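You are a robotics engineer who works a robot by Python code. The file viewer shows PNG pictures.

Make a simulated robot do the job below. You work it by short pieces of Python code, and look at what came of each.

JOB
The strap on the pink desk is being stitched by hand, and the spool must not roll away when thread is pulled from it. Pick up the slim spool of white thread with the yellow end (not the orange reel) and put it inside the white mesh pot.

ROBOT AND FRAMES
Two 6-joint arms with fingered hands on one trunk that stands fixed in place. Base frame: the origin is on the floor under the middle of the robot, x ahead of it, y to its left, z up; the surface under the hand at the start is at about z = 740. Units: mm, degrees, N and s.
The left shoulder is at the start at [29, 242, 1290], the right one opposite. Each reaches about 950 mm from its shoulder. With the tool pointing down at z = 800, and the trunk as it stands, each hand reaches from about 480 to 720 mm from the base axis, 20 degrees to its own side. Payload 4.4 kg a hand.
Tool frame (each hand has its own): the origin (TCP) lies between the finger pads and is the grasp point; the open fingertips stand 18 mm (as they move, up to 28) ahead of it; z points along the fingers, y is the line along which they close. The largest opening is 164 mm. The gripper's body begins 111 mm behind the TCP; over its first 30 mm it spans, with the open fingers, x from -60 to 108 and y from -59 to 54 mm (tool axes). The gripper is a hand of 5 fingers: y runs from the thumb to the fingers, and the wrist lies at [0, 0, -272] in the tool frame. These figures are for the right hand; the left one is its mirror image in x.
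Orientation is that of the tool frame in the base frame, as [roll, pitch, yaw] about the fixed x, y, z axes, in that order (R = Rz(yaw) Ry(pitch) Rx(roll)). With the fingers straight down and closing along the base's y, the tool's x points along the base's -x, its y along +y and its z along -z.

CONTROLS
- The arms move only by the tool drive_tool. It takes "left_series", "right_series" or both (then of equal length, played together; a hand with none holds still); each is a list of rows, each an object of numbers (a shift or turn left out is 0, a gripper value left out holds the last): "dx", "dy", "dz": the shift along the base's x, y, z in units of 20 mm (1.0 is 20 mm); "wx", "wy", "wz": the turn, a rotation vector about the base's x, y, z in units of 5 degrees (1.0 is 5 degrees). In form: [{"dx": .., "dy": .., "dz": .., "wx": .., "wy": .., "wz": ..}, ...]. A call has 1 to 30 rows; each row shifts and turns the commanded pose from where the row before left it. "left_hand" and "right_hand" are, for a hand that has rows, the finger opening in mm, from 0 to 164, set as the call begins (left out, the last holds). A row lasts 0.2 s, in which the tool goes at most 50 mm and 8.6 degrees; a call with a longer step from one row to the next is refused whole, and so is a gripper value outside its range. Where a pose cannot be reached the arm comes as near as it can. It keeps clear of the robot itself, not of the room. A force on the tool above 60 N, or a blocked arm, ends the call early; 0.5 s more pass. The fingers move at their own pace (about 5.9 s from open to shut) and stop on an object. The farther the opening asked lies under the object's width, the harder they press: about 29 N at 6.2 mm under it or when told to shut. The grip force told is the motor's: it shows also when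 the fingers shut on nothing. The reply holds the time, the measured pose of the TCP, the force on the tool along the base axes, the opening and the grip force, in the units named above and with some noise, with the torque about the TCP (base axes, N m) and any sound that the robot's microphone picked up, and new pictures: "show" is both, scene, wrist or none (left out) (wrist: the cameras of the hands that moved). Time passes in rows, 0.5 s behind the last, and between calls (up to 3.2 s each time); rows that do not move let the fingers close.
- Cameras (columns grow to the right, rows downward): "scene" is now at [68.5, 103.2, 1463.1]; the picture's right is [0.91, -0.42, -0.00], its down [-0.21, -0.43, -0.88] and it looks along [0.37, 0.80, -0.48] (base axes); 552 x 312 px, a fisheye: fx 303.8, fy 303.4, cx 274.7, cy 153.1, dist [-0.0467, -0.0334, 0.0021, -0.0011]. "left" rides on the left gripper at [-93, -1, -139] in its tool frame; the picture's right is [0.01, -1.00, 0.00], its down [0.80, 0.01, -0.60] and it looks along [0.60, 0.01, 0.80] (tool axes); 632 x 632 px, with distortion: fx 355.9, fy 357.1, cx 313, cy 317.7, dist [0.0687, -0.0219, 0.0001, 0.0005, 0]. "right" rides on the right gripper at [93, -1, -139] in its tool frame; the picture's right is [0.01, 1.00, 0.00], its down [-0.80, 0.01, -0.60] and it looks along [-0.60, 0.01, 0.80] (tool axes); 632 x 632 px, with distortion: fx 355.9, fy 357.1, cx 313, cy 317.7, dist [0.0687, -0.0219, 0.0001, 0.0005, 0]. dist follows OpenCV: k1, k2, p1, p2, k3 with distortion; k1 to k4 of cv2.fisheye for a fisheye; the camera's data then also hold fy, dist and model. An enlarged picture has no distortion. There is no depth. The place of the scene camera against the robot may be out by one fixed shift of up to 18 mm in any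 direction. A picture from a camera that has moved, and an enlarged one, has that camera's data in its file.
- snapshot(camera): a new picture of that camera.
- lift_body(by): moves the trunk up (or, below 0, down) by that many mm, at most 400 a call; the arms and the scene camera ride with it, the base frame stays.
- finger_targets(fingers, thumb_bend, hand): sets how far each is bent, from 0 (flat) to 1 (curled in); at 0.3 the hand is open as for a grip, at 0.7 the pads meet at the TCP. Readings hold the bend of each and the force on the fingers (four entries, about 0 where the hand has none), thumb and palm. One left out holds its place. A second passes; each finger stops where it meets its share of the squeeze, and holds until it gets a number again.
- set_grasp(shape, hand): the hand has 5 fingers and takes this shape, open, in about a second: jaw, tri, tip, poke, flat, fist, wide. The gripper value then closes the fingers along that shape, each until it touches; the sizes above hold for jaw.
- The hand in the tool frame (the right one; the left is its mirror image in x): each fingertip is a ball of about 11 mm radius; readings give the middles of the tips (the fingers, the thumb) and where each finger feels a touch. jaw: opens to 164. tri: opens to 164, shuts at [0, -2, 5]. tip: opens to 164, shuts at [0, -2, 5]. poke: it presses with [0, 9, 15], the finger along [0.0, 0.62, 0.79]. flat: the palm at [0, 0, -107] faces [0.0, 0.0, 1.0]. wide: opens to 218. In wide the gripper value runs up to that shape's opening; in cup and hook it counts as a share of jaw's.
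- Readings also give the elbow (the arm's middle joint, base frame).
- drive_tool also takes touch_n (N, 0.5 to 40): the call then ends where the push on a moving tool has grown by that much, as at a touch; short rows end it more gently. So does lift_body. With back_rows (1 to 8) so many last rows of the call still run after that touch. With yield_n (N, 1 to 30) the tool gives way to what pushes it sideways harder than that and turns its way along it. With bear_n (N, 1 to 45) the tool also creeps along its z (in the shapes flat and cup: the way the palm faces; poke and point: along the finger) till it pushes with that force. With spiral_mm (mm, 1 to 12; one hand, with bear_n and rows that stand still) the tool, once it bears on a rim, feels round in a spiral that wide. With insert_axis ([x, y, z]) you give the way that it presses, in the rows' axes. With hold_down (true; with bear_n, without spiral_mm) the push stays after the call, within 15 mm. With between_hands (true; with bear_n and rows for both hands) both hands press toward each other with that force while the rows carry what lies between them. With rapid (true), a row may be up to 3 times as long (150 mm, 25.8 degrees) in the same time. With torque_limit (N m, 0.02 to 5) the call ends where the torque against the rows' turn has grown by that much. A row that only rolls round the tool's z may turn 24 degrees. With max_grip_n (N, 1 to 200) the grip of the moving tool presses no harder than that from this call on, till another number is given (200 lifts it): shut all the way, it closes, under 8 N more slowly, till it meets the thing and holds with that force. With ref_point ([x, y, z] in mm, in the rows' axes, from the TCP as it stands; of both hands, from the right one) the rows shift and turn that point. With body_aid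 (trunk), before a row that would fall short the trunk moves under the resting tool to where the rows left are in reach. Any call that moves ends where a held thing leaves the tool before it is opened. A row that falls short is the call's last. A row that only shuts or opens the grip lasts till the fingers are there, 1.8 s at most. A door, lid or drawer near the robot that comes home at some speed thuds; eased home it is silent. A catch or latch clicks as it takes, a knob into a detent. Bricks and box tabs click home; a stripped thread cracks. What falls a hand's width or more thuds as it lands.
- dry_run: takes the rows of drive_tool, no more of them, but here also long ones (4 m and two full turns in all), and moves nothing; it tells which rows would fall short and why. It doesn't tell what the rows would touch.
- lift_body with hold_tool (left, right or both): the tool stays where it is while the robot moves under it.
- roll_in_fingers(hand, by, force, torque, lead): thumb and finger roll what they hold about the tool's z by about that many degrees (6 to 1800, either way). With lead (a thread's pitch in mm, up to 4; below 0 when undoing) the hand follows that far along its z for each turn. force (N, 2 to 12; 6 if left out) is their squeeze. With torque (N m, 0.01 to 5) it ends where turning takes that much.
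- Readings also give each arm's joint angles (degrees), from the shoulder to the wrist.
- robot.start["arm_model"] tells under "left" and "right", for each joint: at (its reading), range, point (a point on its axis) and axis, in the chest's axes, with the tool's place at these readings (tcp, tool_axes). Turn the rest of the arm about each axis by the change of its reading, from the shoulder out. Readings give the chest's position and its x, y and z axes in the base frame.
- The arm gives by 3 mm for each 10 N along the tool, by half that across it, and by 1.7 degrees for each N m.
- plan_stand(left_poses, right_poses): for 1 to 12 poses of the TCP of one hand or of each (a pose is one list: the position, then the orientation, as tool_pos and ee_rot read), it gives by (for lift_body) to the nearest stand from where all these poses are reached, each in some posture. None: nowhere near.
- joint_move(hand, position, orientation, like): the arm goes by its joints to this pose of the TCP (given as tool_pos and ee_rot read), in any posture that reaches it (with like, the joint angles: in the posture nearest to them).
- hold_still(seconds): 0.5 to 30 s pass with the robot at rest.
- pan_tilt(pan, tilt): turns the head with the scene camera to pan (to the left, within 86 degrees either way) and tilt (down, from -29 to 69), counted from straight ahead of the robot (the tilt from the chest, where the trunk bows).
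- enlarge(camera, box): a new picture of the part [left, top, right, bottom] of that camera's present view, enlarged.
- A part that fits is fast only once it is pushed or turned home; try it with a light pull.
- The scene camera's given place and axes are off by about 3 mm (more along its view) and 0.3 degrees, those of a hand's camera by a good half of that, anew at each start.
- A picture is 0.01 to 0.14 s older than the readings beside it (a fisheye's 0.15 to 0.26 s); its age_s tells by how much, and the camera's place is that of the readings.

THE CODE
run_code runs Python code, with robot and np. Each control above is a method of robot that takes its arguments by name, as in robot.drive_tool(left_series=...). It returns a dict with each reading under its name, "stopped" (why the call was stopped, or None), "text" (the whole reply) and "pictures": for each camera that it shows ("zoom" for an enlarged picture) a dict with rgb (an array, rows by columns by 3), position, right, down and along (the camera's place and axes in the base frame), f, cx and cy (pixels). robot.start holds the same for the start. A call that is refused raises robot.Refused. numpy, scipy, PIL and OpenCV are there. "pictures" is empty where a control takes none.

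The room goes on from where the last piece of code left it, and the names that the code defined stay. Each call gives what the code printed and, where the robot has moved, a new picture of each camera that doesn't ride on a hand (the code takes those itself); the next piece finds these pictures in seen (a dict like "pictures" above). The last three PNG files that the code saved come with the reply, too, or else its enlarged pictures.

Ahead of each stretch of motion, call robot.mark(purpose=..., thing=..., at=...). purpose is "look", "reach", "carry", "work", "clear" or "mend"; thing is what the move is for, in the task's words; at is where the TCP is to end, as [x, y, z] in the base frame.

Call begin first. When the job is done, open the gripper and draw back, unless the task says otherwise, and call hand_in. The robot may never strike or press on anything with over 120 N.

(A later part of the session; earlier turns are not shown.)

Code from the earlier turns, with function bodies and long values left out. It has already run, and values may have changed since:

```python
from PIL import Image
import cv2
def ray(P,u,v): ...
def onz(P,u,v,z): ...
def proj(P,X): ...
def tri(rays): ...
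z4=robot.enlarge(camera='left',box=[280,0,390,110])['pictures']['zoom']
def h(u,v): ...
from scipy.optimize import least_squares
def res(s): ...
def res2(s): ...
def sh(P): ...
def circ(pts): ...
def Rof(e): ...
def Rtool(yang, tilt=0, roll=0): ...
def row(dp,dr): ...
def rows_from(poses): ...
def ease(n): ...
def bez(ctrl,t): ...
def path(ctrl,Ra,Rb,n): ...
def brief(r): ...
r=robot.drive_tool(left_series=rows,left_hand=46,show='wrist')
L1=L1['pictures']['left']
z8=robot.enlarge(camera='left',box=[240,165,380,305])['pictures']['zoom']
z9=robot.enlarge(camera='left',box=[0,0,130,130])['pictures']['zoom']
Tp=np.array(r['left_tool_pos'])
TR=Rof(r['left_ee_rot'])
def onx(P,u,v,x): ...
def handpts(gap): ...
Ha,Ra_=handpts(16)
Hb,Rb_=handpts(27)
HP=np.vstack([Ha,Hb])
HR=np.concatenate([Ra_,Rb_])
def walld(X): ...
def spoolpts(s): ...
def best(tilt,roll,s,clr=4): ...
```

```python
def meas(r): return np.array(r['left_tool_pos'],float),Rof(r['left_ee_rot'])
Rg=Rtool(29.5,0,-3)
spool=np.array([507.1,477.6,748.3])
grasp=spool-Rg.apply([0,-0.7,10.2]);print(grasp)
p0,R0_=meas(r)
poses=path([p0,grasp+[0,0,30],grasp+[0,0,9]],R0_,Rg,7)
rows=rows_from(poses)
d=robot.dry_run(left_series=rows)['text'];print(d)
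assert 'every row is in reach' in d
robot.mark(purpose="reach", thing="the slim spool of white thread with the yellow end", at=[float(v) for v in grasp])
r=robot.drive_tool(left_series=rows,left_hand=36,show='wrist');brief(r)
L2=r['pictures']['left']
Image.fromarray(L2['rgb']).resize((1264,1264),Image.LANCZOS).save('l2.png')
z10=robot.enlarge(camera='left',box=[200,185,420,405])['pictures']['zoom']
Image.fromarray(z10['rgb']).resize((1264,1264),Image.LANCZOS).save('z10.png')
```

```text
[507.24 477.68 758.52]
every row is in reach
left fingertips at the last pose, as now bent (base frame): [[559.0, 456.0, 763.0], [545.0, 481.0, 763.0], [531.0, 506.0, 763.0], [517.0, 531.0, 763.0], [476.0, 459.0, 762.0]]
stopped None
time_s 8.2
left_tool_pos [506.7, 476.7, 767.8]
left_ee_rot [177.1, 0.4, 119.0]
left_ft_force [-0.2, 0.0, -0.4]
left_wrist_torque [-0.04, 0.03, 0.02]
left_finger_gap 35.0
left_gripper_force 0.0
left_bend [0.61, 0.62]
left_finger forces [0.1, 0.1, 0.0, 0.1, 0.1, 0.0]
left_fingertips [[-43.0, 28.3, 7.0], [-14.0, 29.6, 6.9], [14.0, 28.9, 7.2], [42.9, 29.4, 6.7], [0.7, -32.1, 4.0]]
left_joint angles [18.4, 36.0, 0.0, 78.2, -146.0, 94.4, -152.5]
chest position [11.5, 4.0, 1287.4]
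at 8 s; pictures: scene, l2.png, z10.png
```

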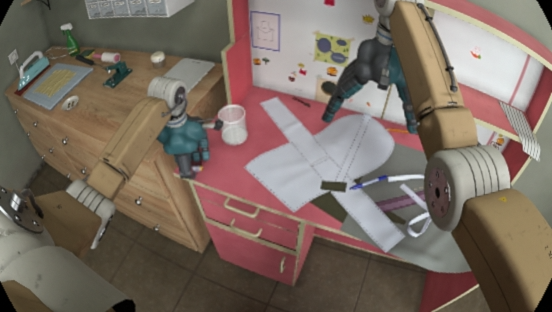

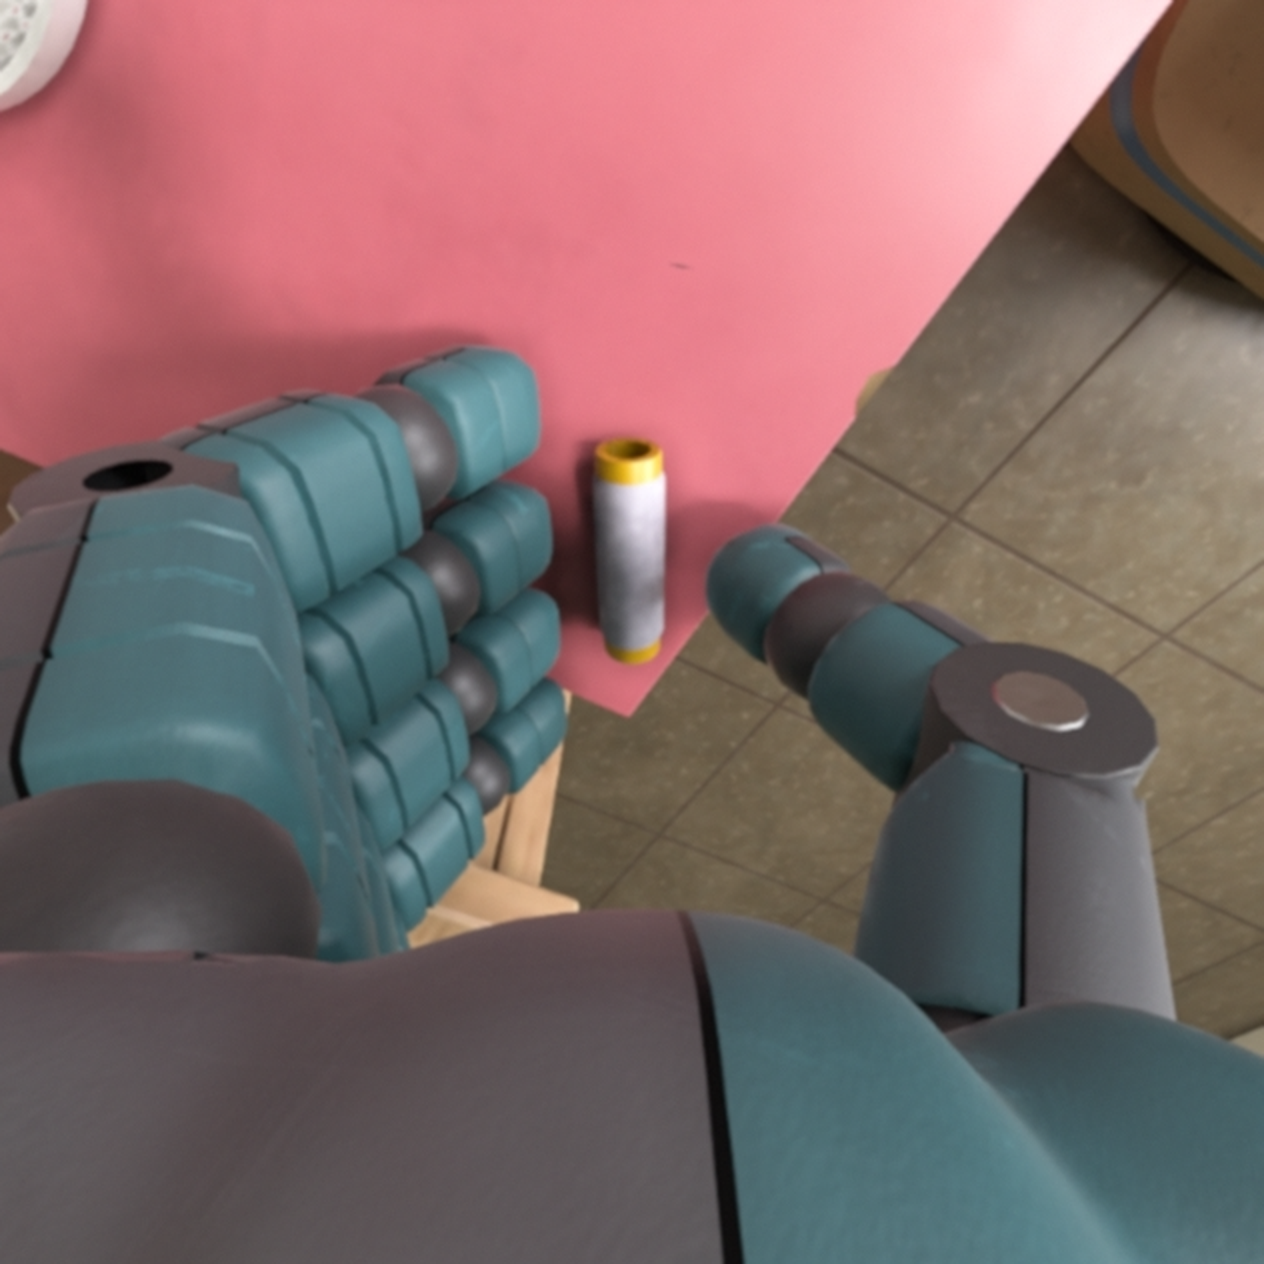

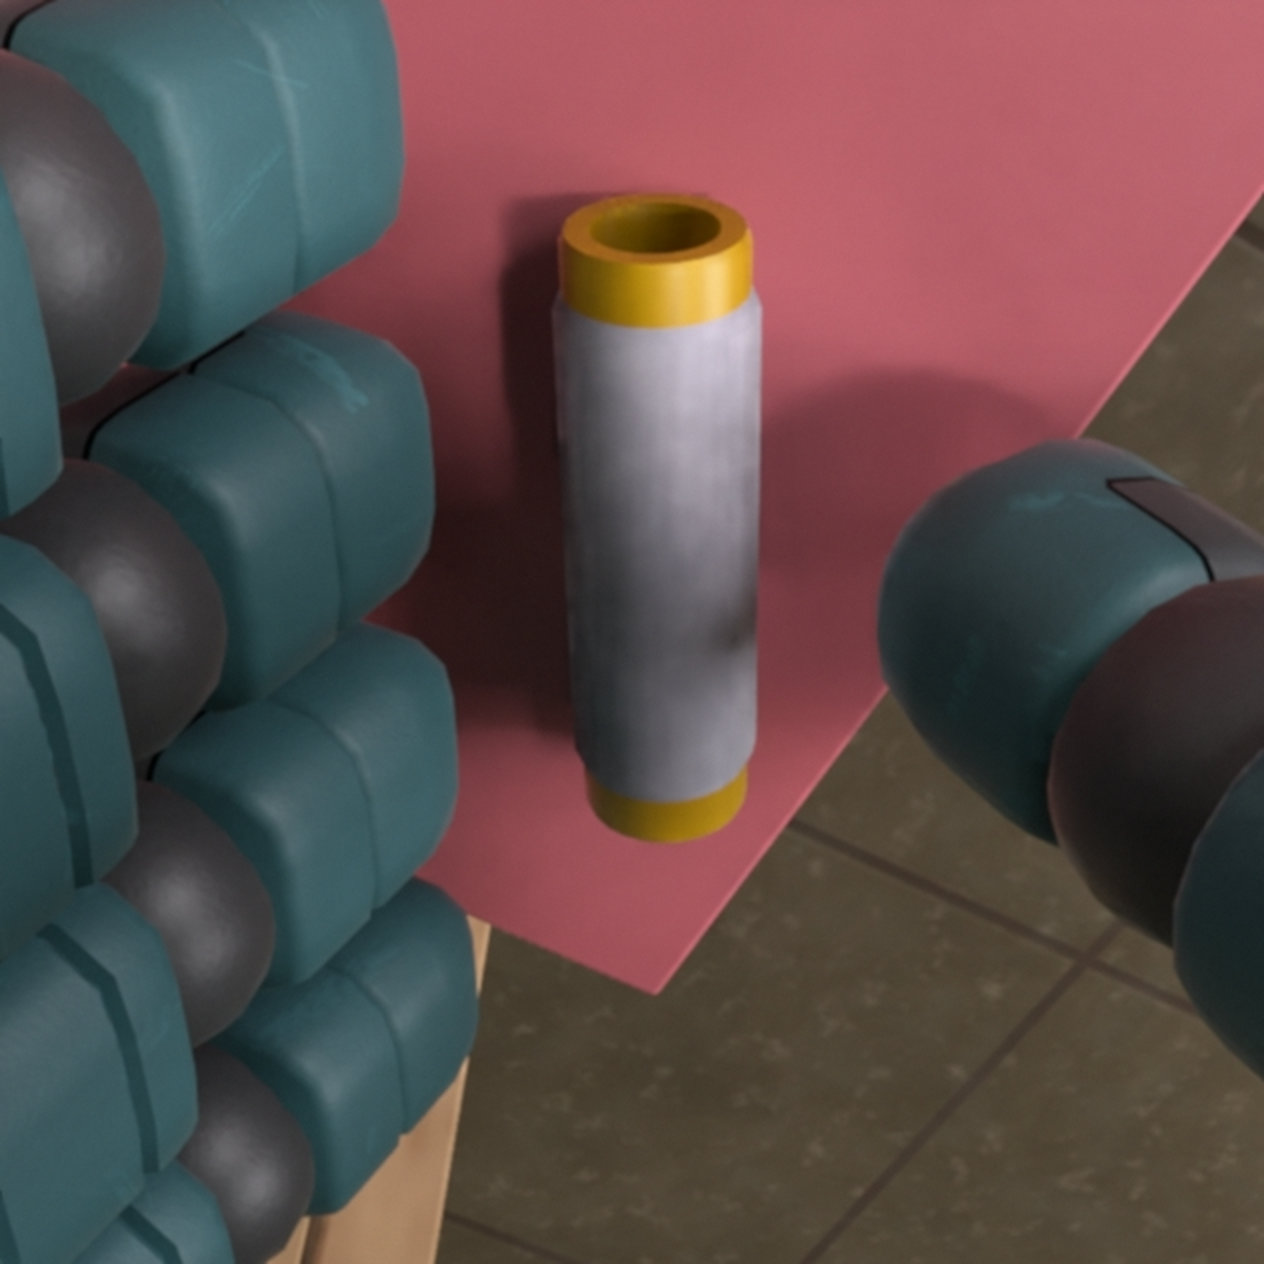

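```python
print('corner',tri([ray(z10,*h(657,994)),ray(z8,*h(619,1192)),ray(z4,*h(129,605))]))
print('end',tri([ray(z10,*h(656,228)),ray(z8,*h(601,132))]))
a=onz(z10,*h(656,228),748.3);b=onz(z10,*h(667,793),748.3);print(a,b,(a+b)/2)
assert np.linalg.norm((a+b)/2-spool)<2.5
p0,R0_=meas(r)
tgt=np.array([507.0,477.2,758.6])
rows=rows_from(path([p0,tgt],R0_,R0_,3))
r=robot.drive_tool(left_series=rows,touch_n=3);brief(r)
if abs(r['left_tool_pos'][2]-758.6)<2 and r['left_ft_force'][2]<5:
    r=robot.drive_tool(left_series=[{'dx':0}]*3,left_hand=0,max_grip_n=10,show='wrist');brief(r)
z11=robot.enlarge(camera='left',box=[200,185,420,405])['pictures']['zoom']
Image.fromarray(z11['rgb']).resize((1264,1264),Image.LANCZOS).save('z11.png')
```

```text
corner (array([477.55, 534.2 , 738.71]), [np.float64(0.3019481128458392), np.float64(0.5167534947229302), np.float64(0.8017954652210343)])
end (array([522.15, 450.38, 756.1 ]), [np.float64(0.06675039077298842), np.float64(0.06675039077276639)])
[520.88 453.32 748.3 ] [492.95 502.41 748.3 ] [506.92 477.87 748.3 ]
stopped stopped in row 3 (left hand): the force on the tool changed by as much as was asked; the commanded pose now lies on the row's line, as far along as the tool got
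time_s 9.4
left_tool_pos [508.0, 476.6, 761.5]
left_ee_rot [177.1, 0.4, 119.0]
left_ft_force [-0.4, 0.3, 0.3]
left_wrist_torque [-0.02, 0.07, 0.02]
left_finger_gap 35.5
left_gripper_force 0.1
left_bend [0.61, 0.61]
left_finger forces [0.0, 0.0, 0.1, 0.1, 0.3, 0.0]
left_fingertips [[-43.0, 28.3, 7.0], [-14.0, 29.6, 6.9], [14.0, 28.9, 7.2], [42.9, 29.4, 6.7], [-0.1, -32.4, 2.9]]
left_joint angles [18.5, 35.6, 0.0, 77.4, -146.3, 93.7, -152.9]
chest position [11.5, 3.9, 1287.4]
left_touch: [-, -, -, -, [-0.6, -35.2, 20.5]]
at 9 s; pictures: scene, z11.png
```

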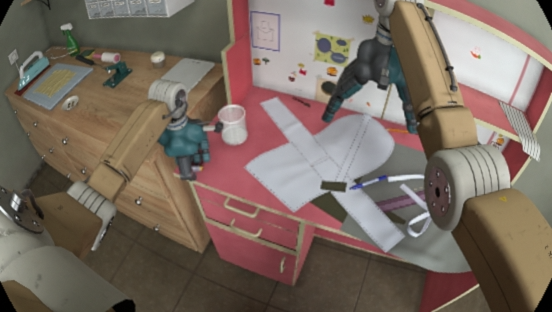

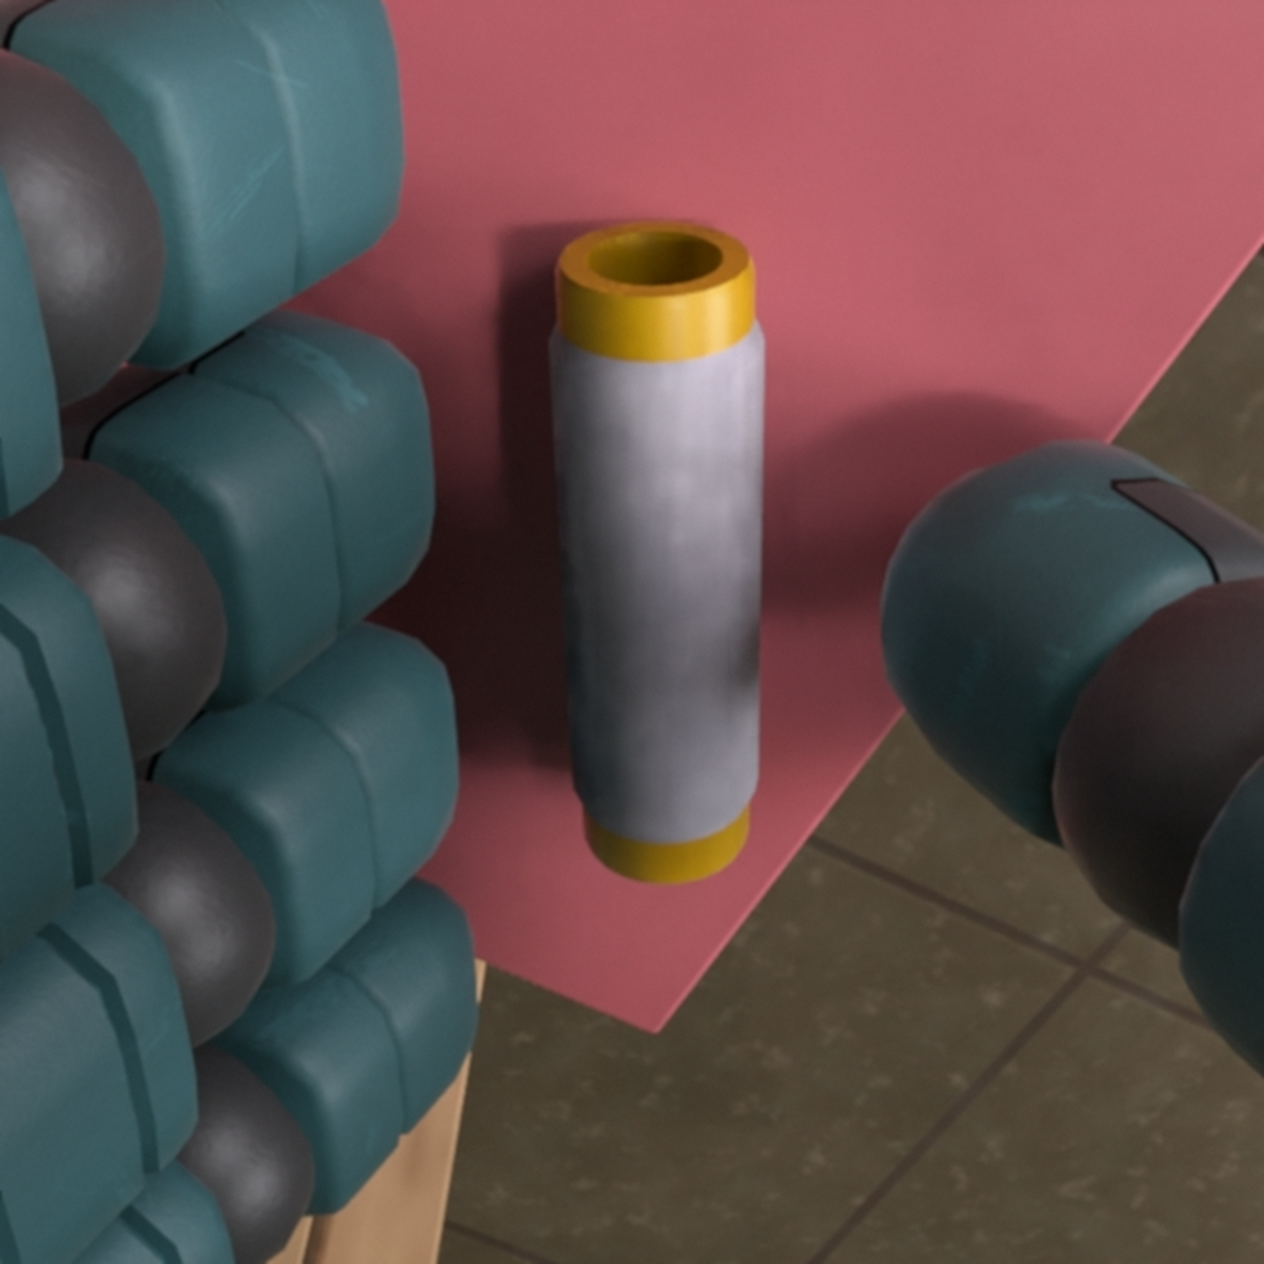

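```python
p0,R0_=meas(r)
ax=R0_.apply([1,0,0])
rows=[row([0,0,-0.3],ax*0.75),row([0,0,-0.3],ax*0.75),{'dx':0},{'dx':0},{'dx':0}]
r=robot.drive_tool(left_series=rows,left_hand=0,max_grip_n=10,show='wrist');brief(r)
z11=robot.enlarge(camera='left',box=[200,185,420,405])['pictures']['zoom']
Image.fromarray(z11['rgb']).resize((1264,1264),Image.LANCZOS).save('z11.png')
```

```text
stopped None
time_s 10.8
left_tool_pos [507.0, 477.3, 762.2]
left_ee_rot [178.2, 0.2, 119.4]
left_ft_force [-0.4, 0.0, 0.8]
left_wrist_torque [0.03, -0.01, -0.03]
left_finger_gap 7.8
left_gripper_force 5.1
left_bend [0.69, 0.66]
left_finger forces [0.0, 1.2, 1.3, 0.0, 2.3, 0.0]
left_fingertips [[-43.0, 11.9, 6.9], [-14.7, 11.4, 6.6], [13.7, 12.0, 6.7], [43.2, 11.9, 7.8], [0.7, -23.9, 3.8]]
left_joint angles [19.2, 35.6, 0.0, 76.2, -146.1, 94.3, -153.0]
chest position [11.5, 3.8, 1287.4]
left_touch: [-, [-14.7, 3.6, 11.0], [13.2, 2.7, 10.9], -, [1.1, -13.3, 9.8]]
at 11 s; pictures: scene, z11.png
```

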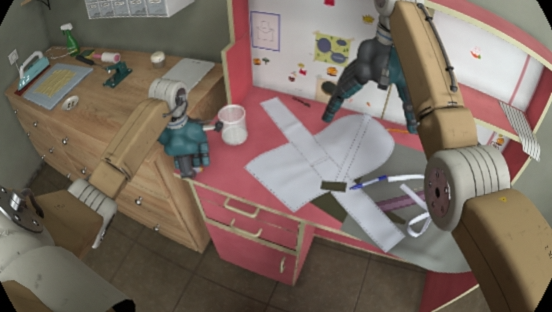

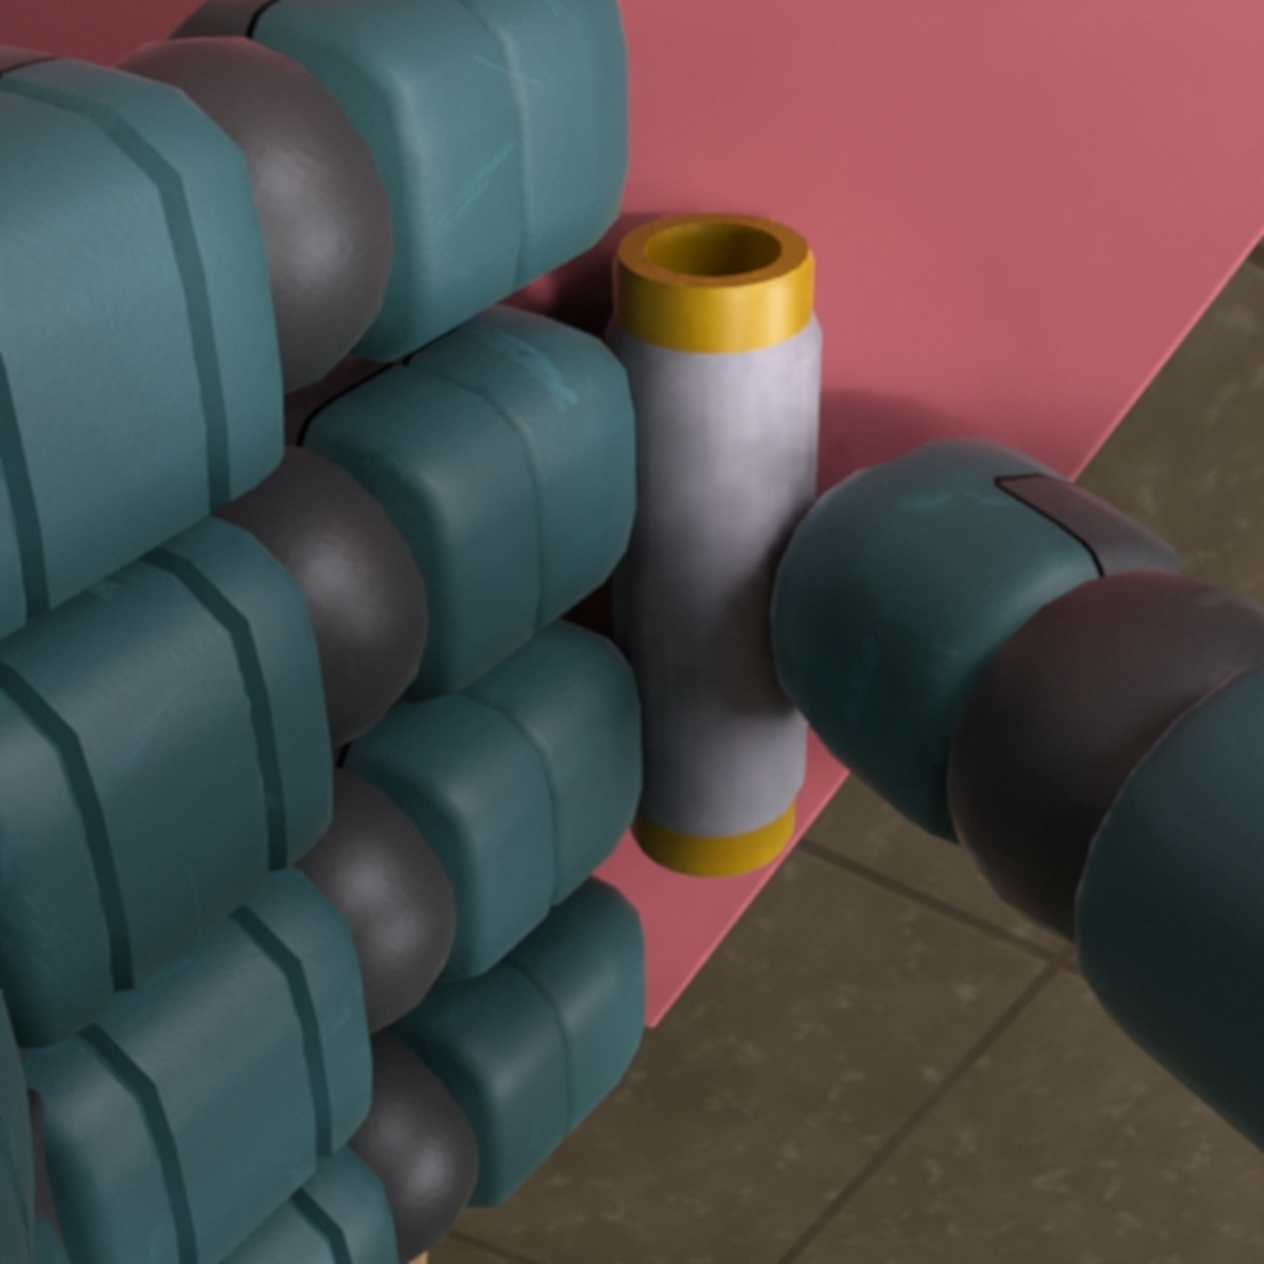

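```python
pot=np.array([681.7,426.1,835.5])
robot.mark(purpose="carry", thing="the slim spool of white thread with the yellow end", at=[683,427,860])
rows=[row([0,0,1.0],[0,0,0]),row([0.3,0,2.5],[0,0,0]),row([1,-0.5,4.5],[0,0,0])]
r=robot.drive_tool(left_series=rows,show='wrist');brief(r)
z12=robot.enlarge(camera='left',box=[200,185,420,405])['pictures']['zoom']
Image.fromarray(z12['rgb']).resize((1264,1264),Image.LANCZOS).save('z12.png')
za=robot.enlarge(camera='scene',box=[165,140,220,195])['pictures']['zoom']
Image.fromarray(za['rgb']).resize((1104,1104),Image.LANCZOS).save('za.png')
```

```text
stopped stopped in row 3 (left hand): the held thing left the tool; the commanded pose is now the measured one
time_s 12.1
left_tool_pos [509.4, 476.5, 770.1]
left_ee_rot [178.2, 0.2, 119.4]
left_ft_force [-0.3, -1.3, 2.5]
left_wrist_torque [0.03, -0.03, 0.01]
left_finger_gap 3.1
left_gripper_force 0.1
left_bend [0.71, 0.68]
left_finger forces [0.0, 0.3, 0.3, 0.0, 0.2, 0.0]
left_fingertips [[-42.8, 9.3, 6.2], [-13.6, 9.1, 4.8], [13.6, 8.6, 5.7], [43.3, 9.4, 6.3], [-0.6, -16.9, 3.1]]
left_joint angles [19.5, 36.0, 0.0, 77.0, -145.7, 95.2, -152.6]
chest position [11.6, 3.9, 1287.4]
left_touch: [-, [-13.9, 2.1, 14.8], [12.4, 2.1, 13.9], -, [0.9, -9.7, 14.1]]
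at 12 s; pictures: scene, z12.png, za.png
```

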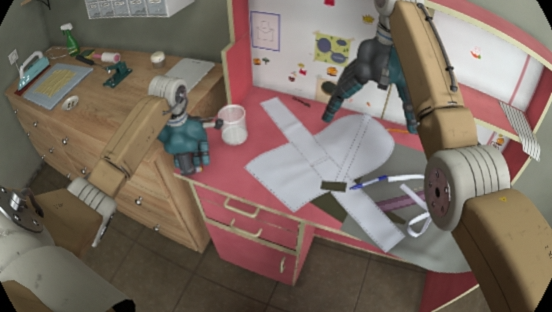

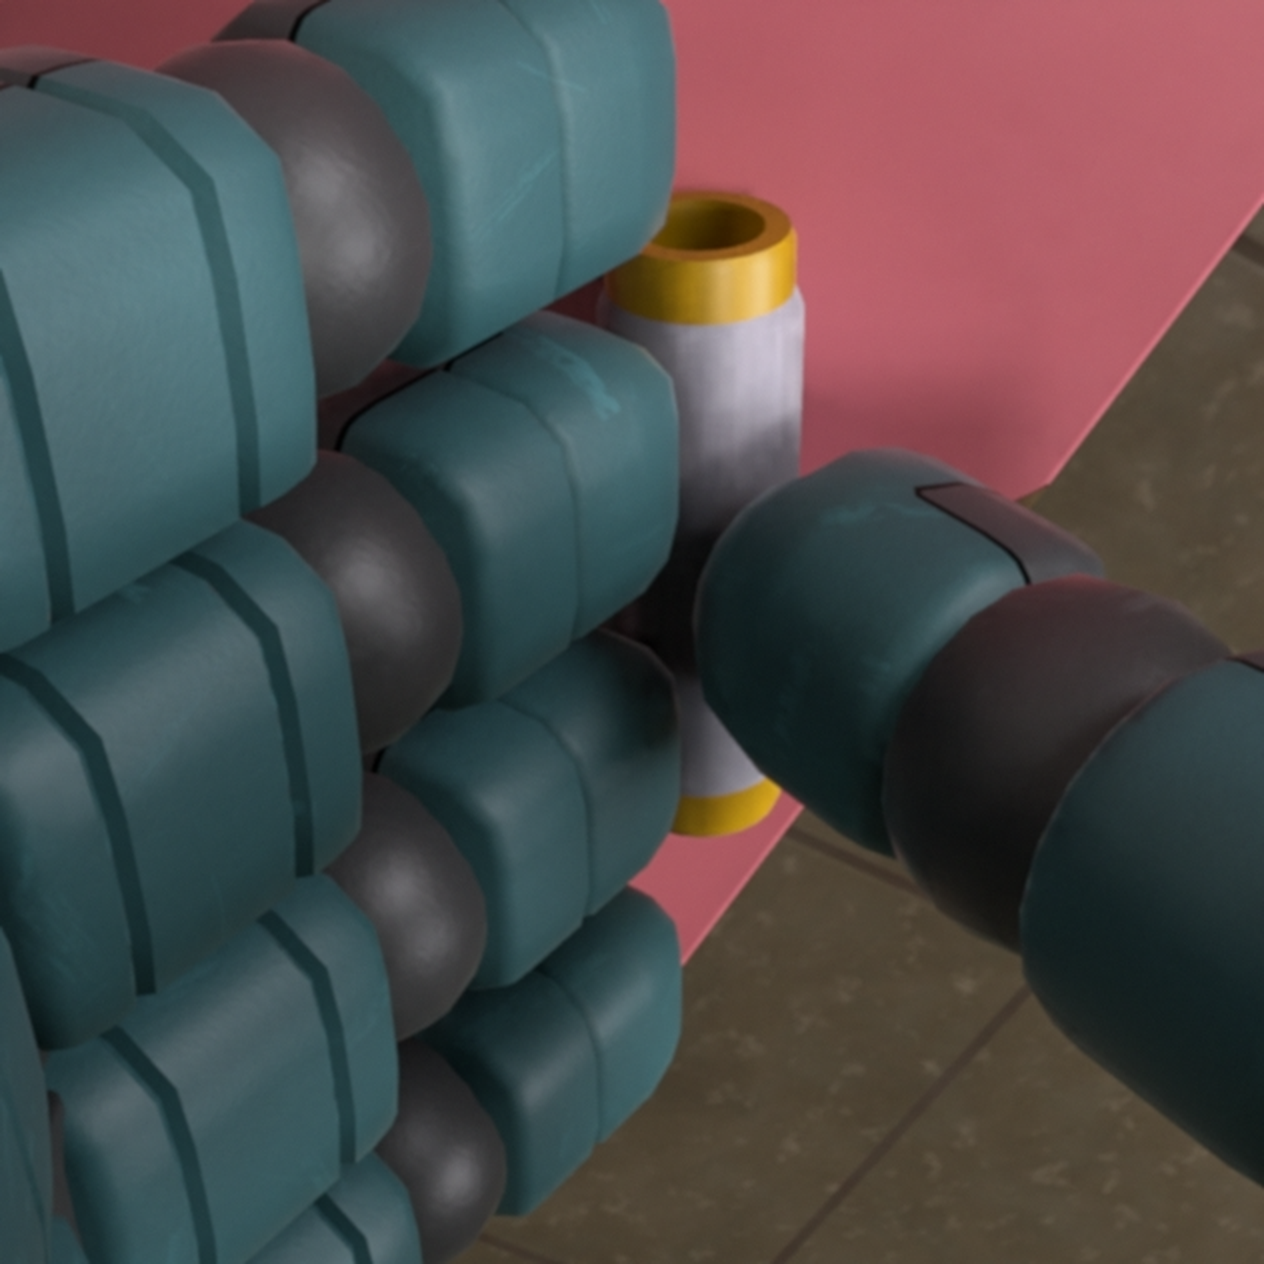

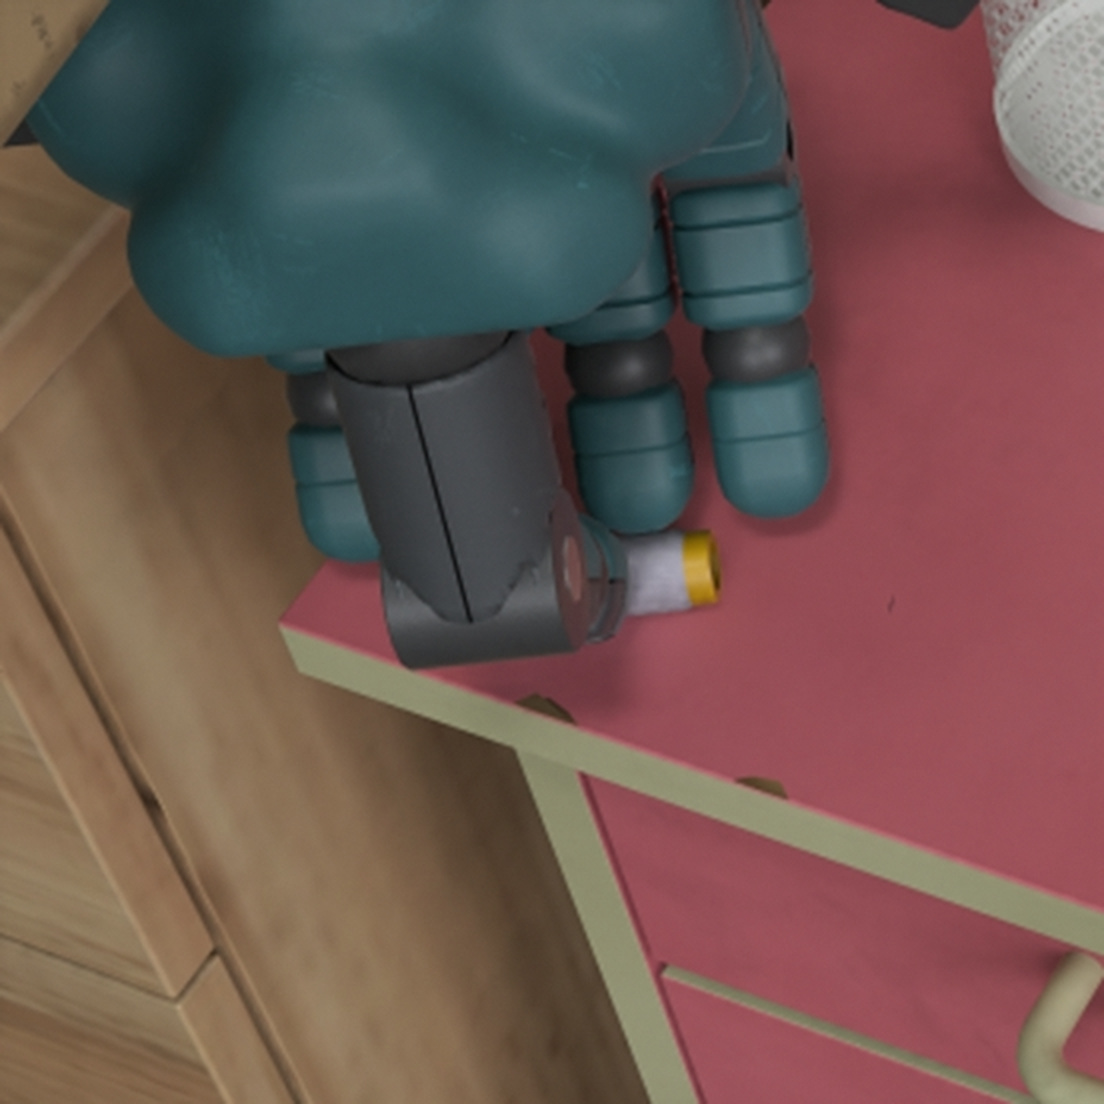

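```python
from PIL import ImageDraw
a=onz(z12,*h(703,227),748.2);b=onz(z12,*h(706,786),748.2);print(a,b,(a+b)/2,np.linalg.norm(a-b),np.degrees(np.arctan2(*(b-a)[1::-1])))
Rp=np.array(r['right_tool_pos']);RR=Rof(r['right_ee_rot'])
S=seen['scene']
tipsW=Rp+RR.apply(np.array(r['right_fingertips']))
uv=proj(sh(S),tipsW);print(uv)
ims=[]
for i in (0,4):
    u,v=uv[i];Z=robot.enlarge(camera='scene',box=[int(u-22),int(v-28),int(u+22),int(v+16)])['pictures']['zoom']
    im=Image.fromarray(Z['rgb']);q=proj(sh(Z),tipsW[i])[0]
    im=im.crop((int(q[0]-90),int(q[1]-120),int(q[0]+90),int(q[1]+60))).resize((720,720),Image.LANCZOS)
    ImageDraw.Draw(im).ellipse([356,476,364,484],fill='red');ims.append(np.array(im));print('px/mm',4*Z['f']/((tipsW[i]-sh(Z)['position'])@Z['along']))
Image.fromarray(np.hstack(ims)).save('tips.png')
# overlay of ball models on the hand camera picture
def overlay(Z,rr,name,extra=None):
    p,R=meas(rr);im=Image.fromarray(Z['rgb']).resize((1264,1264),Image.LANCZOS);D=ImageDraw.Draw(im)
    for t,rad in zip(rr['left_fingertips'],(10.5,)*4+(12.7,)):
        c=p+R.apply(t);w=c-Z['position'];w/=np.linalg.norm(w);e1=np.cross(w,[0,0,1]);e1/=np.linalg.norm(e1);e2=np.cross(w,e1)
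        pts=proj(Z,np.array([c+rad*(np.cos(k)*e1+np.sin(k)*e2) for k in np.linspace(0,6.284,40)]))*2+.5
        D.line([tuple(x) for x in pts],fill='yellow',width=2)
    if extra is not None:
        for q in proj(Z,extra)*2+.5: D.ellipse([q[0]-4,q[1]-4,q[0]+4,q[1]+4],fill='lime')
    im.save(name)
p0,R0_=meas(r);ft=np.array(r['left_fingertips'])
ex=np.array([ft[4]+[-8.6,-1,17.7],ft[4]+[0,-1,17.7],ft[1]+[-7,1,14.7],ft[1]+[0,1,14.7],ft[2]+[-7,1,14.7]])
overlay(z12,r,'ov.png',p0+R0_.apply(ex))
for ro in (-12,-17,-22):
    print(ro,robot.dry_run(left_series=rows_from([(p0,R0_),(np.array([492,478,757.]),Rtool(29.5,0,ro)),(np.array([483,474,755.]),Rtool(29.5,0,ro)),(np.array([520,470,860.]),Rtool(29.5,0,ro)),(np.array([682,426,880.]),Rtool(29.5,0,-12)),(np.array([682,426,858.]),Rtool(29.5,0,-12))]))['text'])
```

```text
[520.53 451.37 748.2 ] [492.18 500.48 748.2 ] [506.36 475.93 748.2 ] 56.707963635278205 119.99936527134618
[[328.55 117.78]
 [332.11 109.39]
 [334.76 102.47]
 [338.08  95.3 ]
 [414.1  128.43]]
px/mm 12.992953732470031
px/mm 13.486752514482037
-12 every row is in reach
left fingertips at the last pose, as now bent (base frame): [[712.0, 393.0, 853.0], [698.0, 418.0, 853.0], [684.0, 443.0, 853.0], [669.0, 468.0, 853.0], [668.0, 418.0, 850.0]]
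-17 every row is in reach
left fingertips at the last pose, as now bent (base frame): [[712.0, 393.0, 853.0], [698.0, 418.0, 853.0], [684.0, 443.0, 853.0], [669.0, 468.0, 853.0], [668.0, 418.0, 850.0]]
-22 every row is in reach
left fingertips at the last pose, as now bent (base frame): [[712.0, 393.0, 853.0], [698.0, 418.0, 853.0], [684.0, 443.0, 853.0], [669.0, 468.0, 853.0], [668.0, 418.0, 850.0]]
at 12 s; pictures: scene, tips.png, ov.png
```

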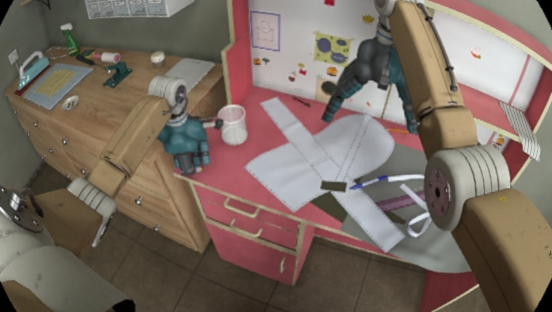

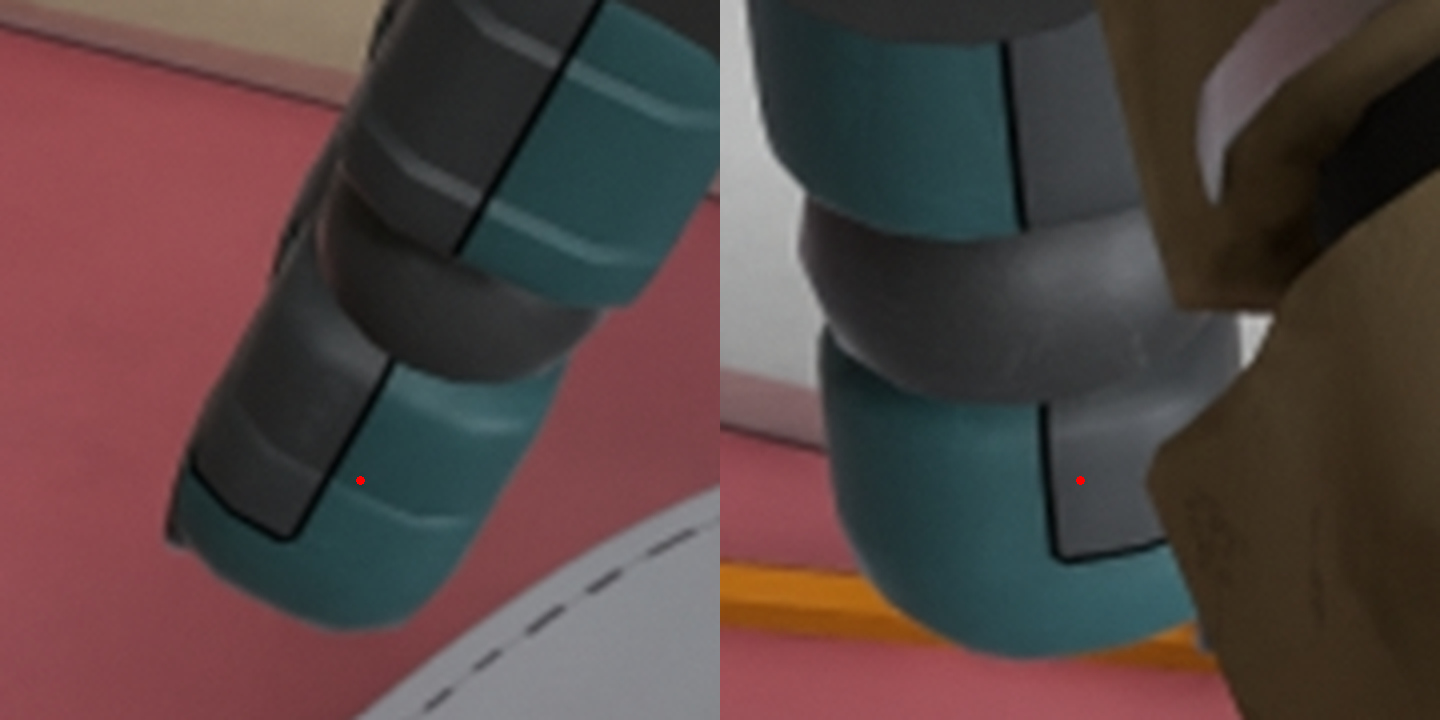

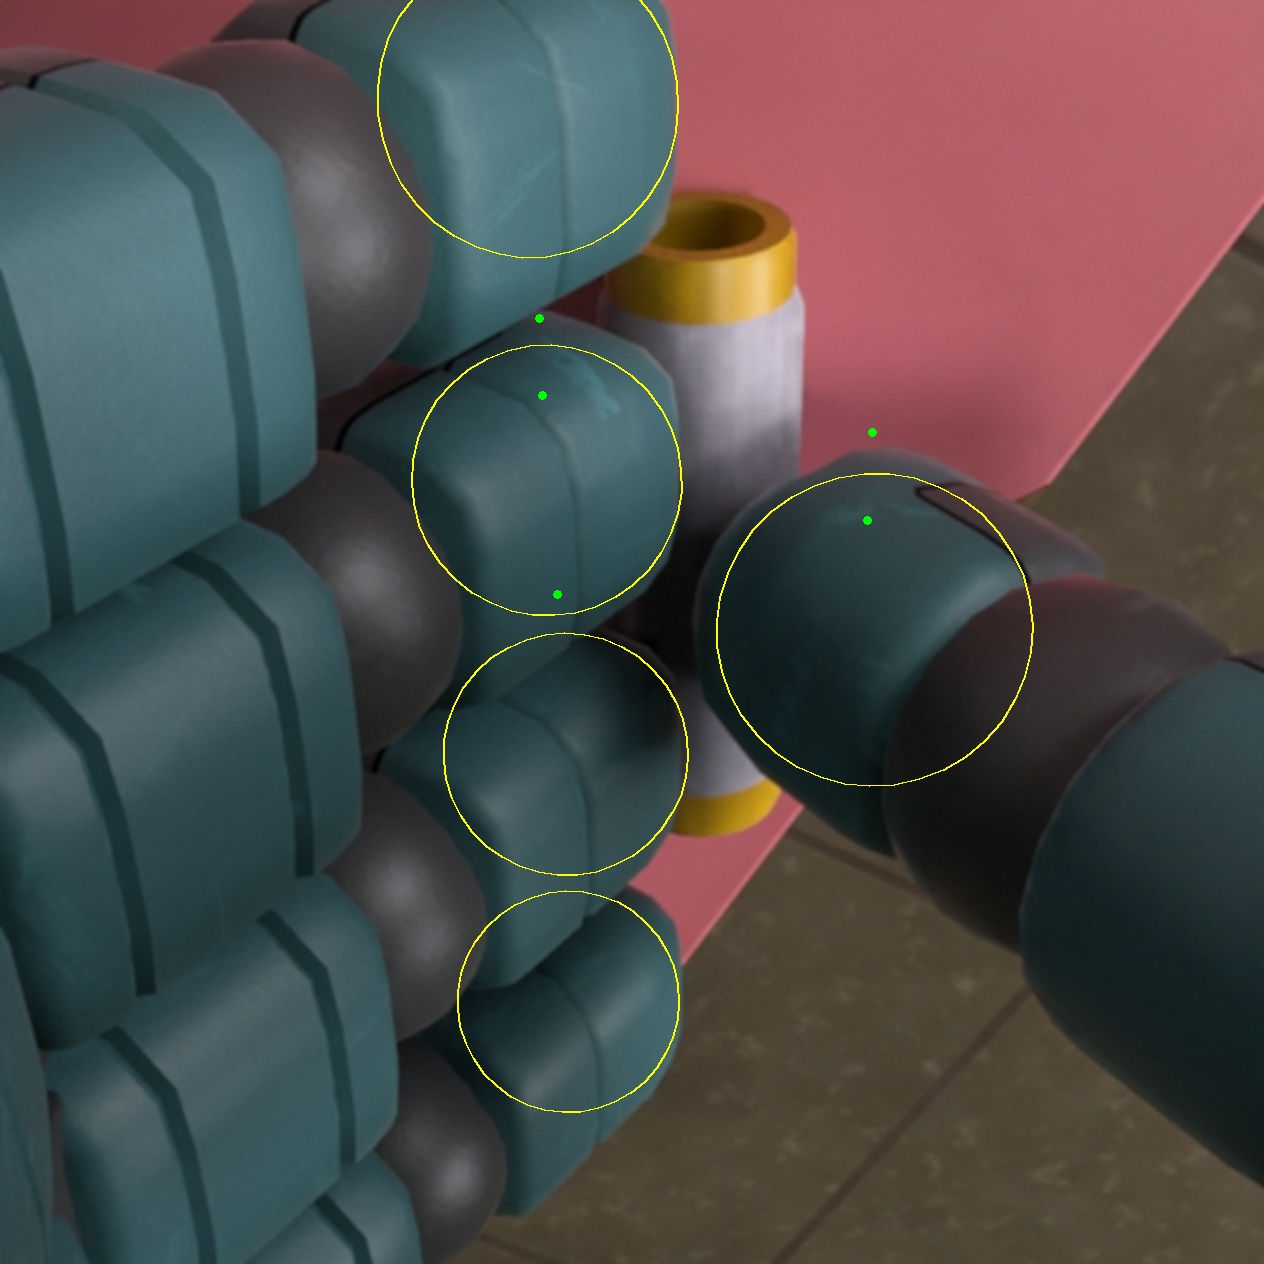

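```python
ZD=739.4;XE=478.0
u=np.array([np.cos(np.radians(30)),np.sin(np.radians(30)),0]);e=np.array([-u[1],u[0],0]);zz=np.array([0,0,1.])
robot.mark(purpose="mend", thing="the slim spool of white thread with the yellow end", at=[481,474,754])
p0,R0_=meas(r)
poses=path([p0,p0+3*zz,p0-9*u+8*e+0.5*zz],R0_,Rtool(30,0,-12),7)
rows=rows_from(poses)
r=robot.drive_tool(left_series=rows,left_hand=44,show='wrist');brief(r)
z13=robot.enlarge(camera='left',box=[200,175,420,395])['pictures']['zoom']
overlay(z13,r,'z13.png')
```

```text
stopped None
time_s 14.0
left_tool_pos [497.5, 479.1, 770.0]
left_ee_rot [167.8, 0.0, 119.8]
left_ft_force [-0.5, 0.4, 0.6]
left_wrist_torque [-0.01, -0.01, -0.01]
left_finger_gap 44.4
left_gripper_force 0.1
left_bend [0.59, 0.59]
left_finger forces [0.0, 0.1, 0.0, 0.1, 0.0, 0.0]
left_fingertips [[-43.6, 33.6, 7.4], [-14.4, 33.0, 7.1], [14.0, 33.5, 6.5], [43.0, 32.6, 7.9], [0.0, -36.9, 3.3]]
left_joint angles [10.4, 36.0, 0.0, 90.1, -150.6, 88.8, -147.5]
chest position [11.1, 3.9, 1287.4]
at 14 s; pictures: scene, z13.png
```

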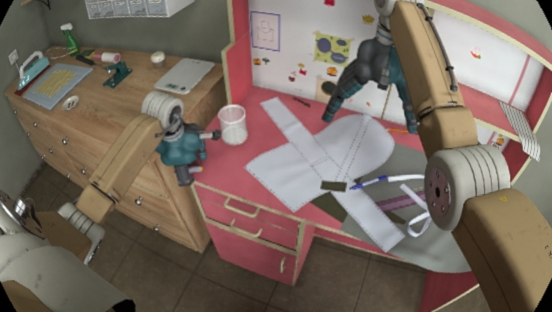

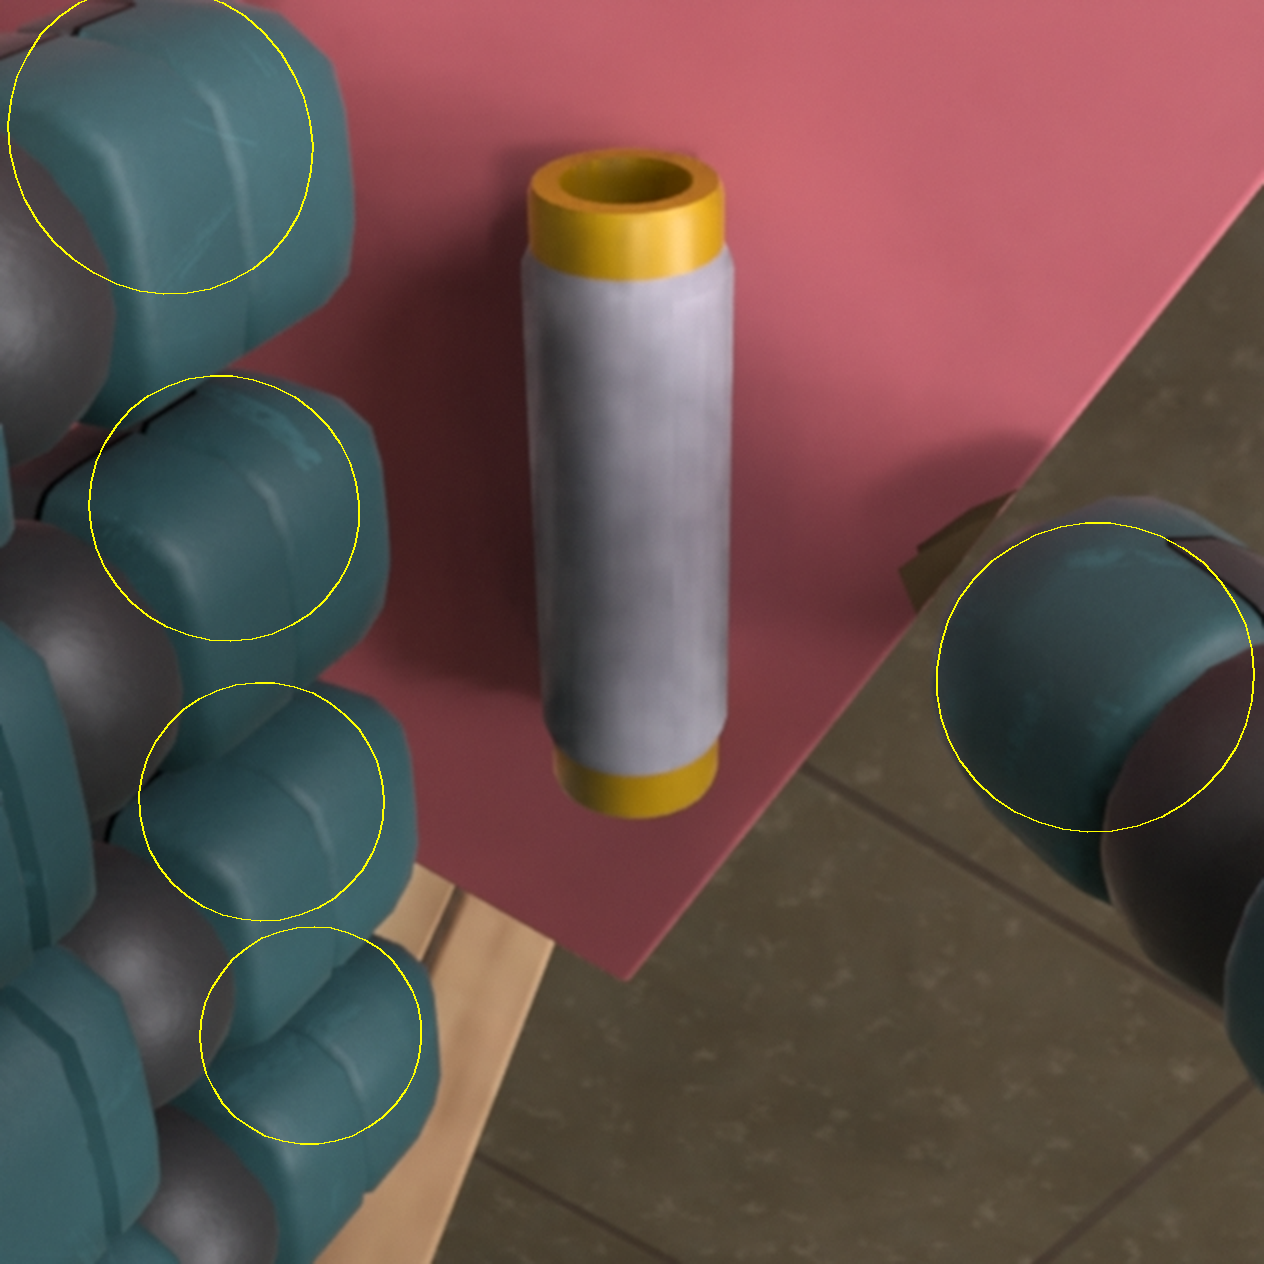

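```python
def spoolfit(Z,zc=748.1):
    rgb=Z['rgb'].astype(int);m=((rgb[...,0]-rgb[...,2]>45)&(rgb[...,1]-rgb[...,2]>30)&(rgb[...,2]<0.42*rgb[...,0])).astype(np.uint8)
    n,lab,st,cen=cv2.connectedComponentsWithStats(m)
    return [(st[i].tolist(),cen[i].round(1).tolist()) for i in range(1,n) if st[i,4]>300]
z14=robot.enlarge(camera='left',box=[200,175,420,395])['pictures']['zoom']
print(spoolfit(z13),spoolfit(z14),z13['position'],z14['position'])
overlay(z14,r,'z14.png')
a=onz(z13,*h(626,180),748.1);b=onz(z13,*h(636,768),748.1);print(a,b,(a+b)/2,np.linalg.norm(a-b),np.degrees(np.arctan2(*(b-a)[1::-1])))
print([onz(z13,*h(*q),ZD) for q in ((626,982),(806,760),(1262,184),(898,572))])
```

```text
[([265, 74, 98, 66, 5282], [311.6, 105.8]), ([291, 373, 68, 37, 1334], [325.1, 394.9])] [([265, 75, 98, 65, 5243], [311.9, 106.0]), ([295, 373, 64, 36, 1260], [326.5, 394.8])] [517.  383.7 905.4] [517.  383.7 905.4]
[519.83 451.46 748.1 ] [491.42 501.27 748.1 ] [505.63 476.37 748.1 ] 57.34435663336466 119.70344124632345
[array([476.91, 533.84, 739.4 ]), array([476.66, 496.28, 739.4 ]), array([476.89, 427.18, 739.4 ]), array([480.95, 473.16, 739.4 ])]
at 14 s; pictures: z14.png
```

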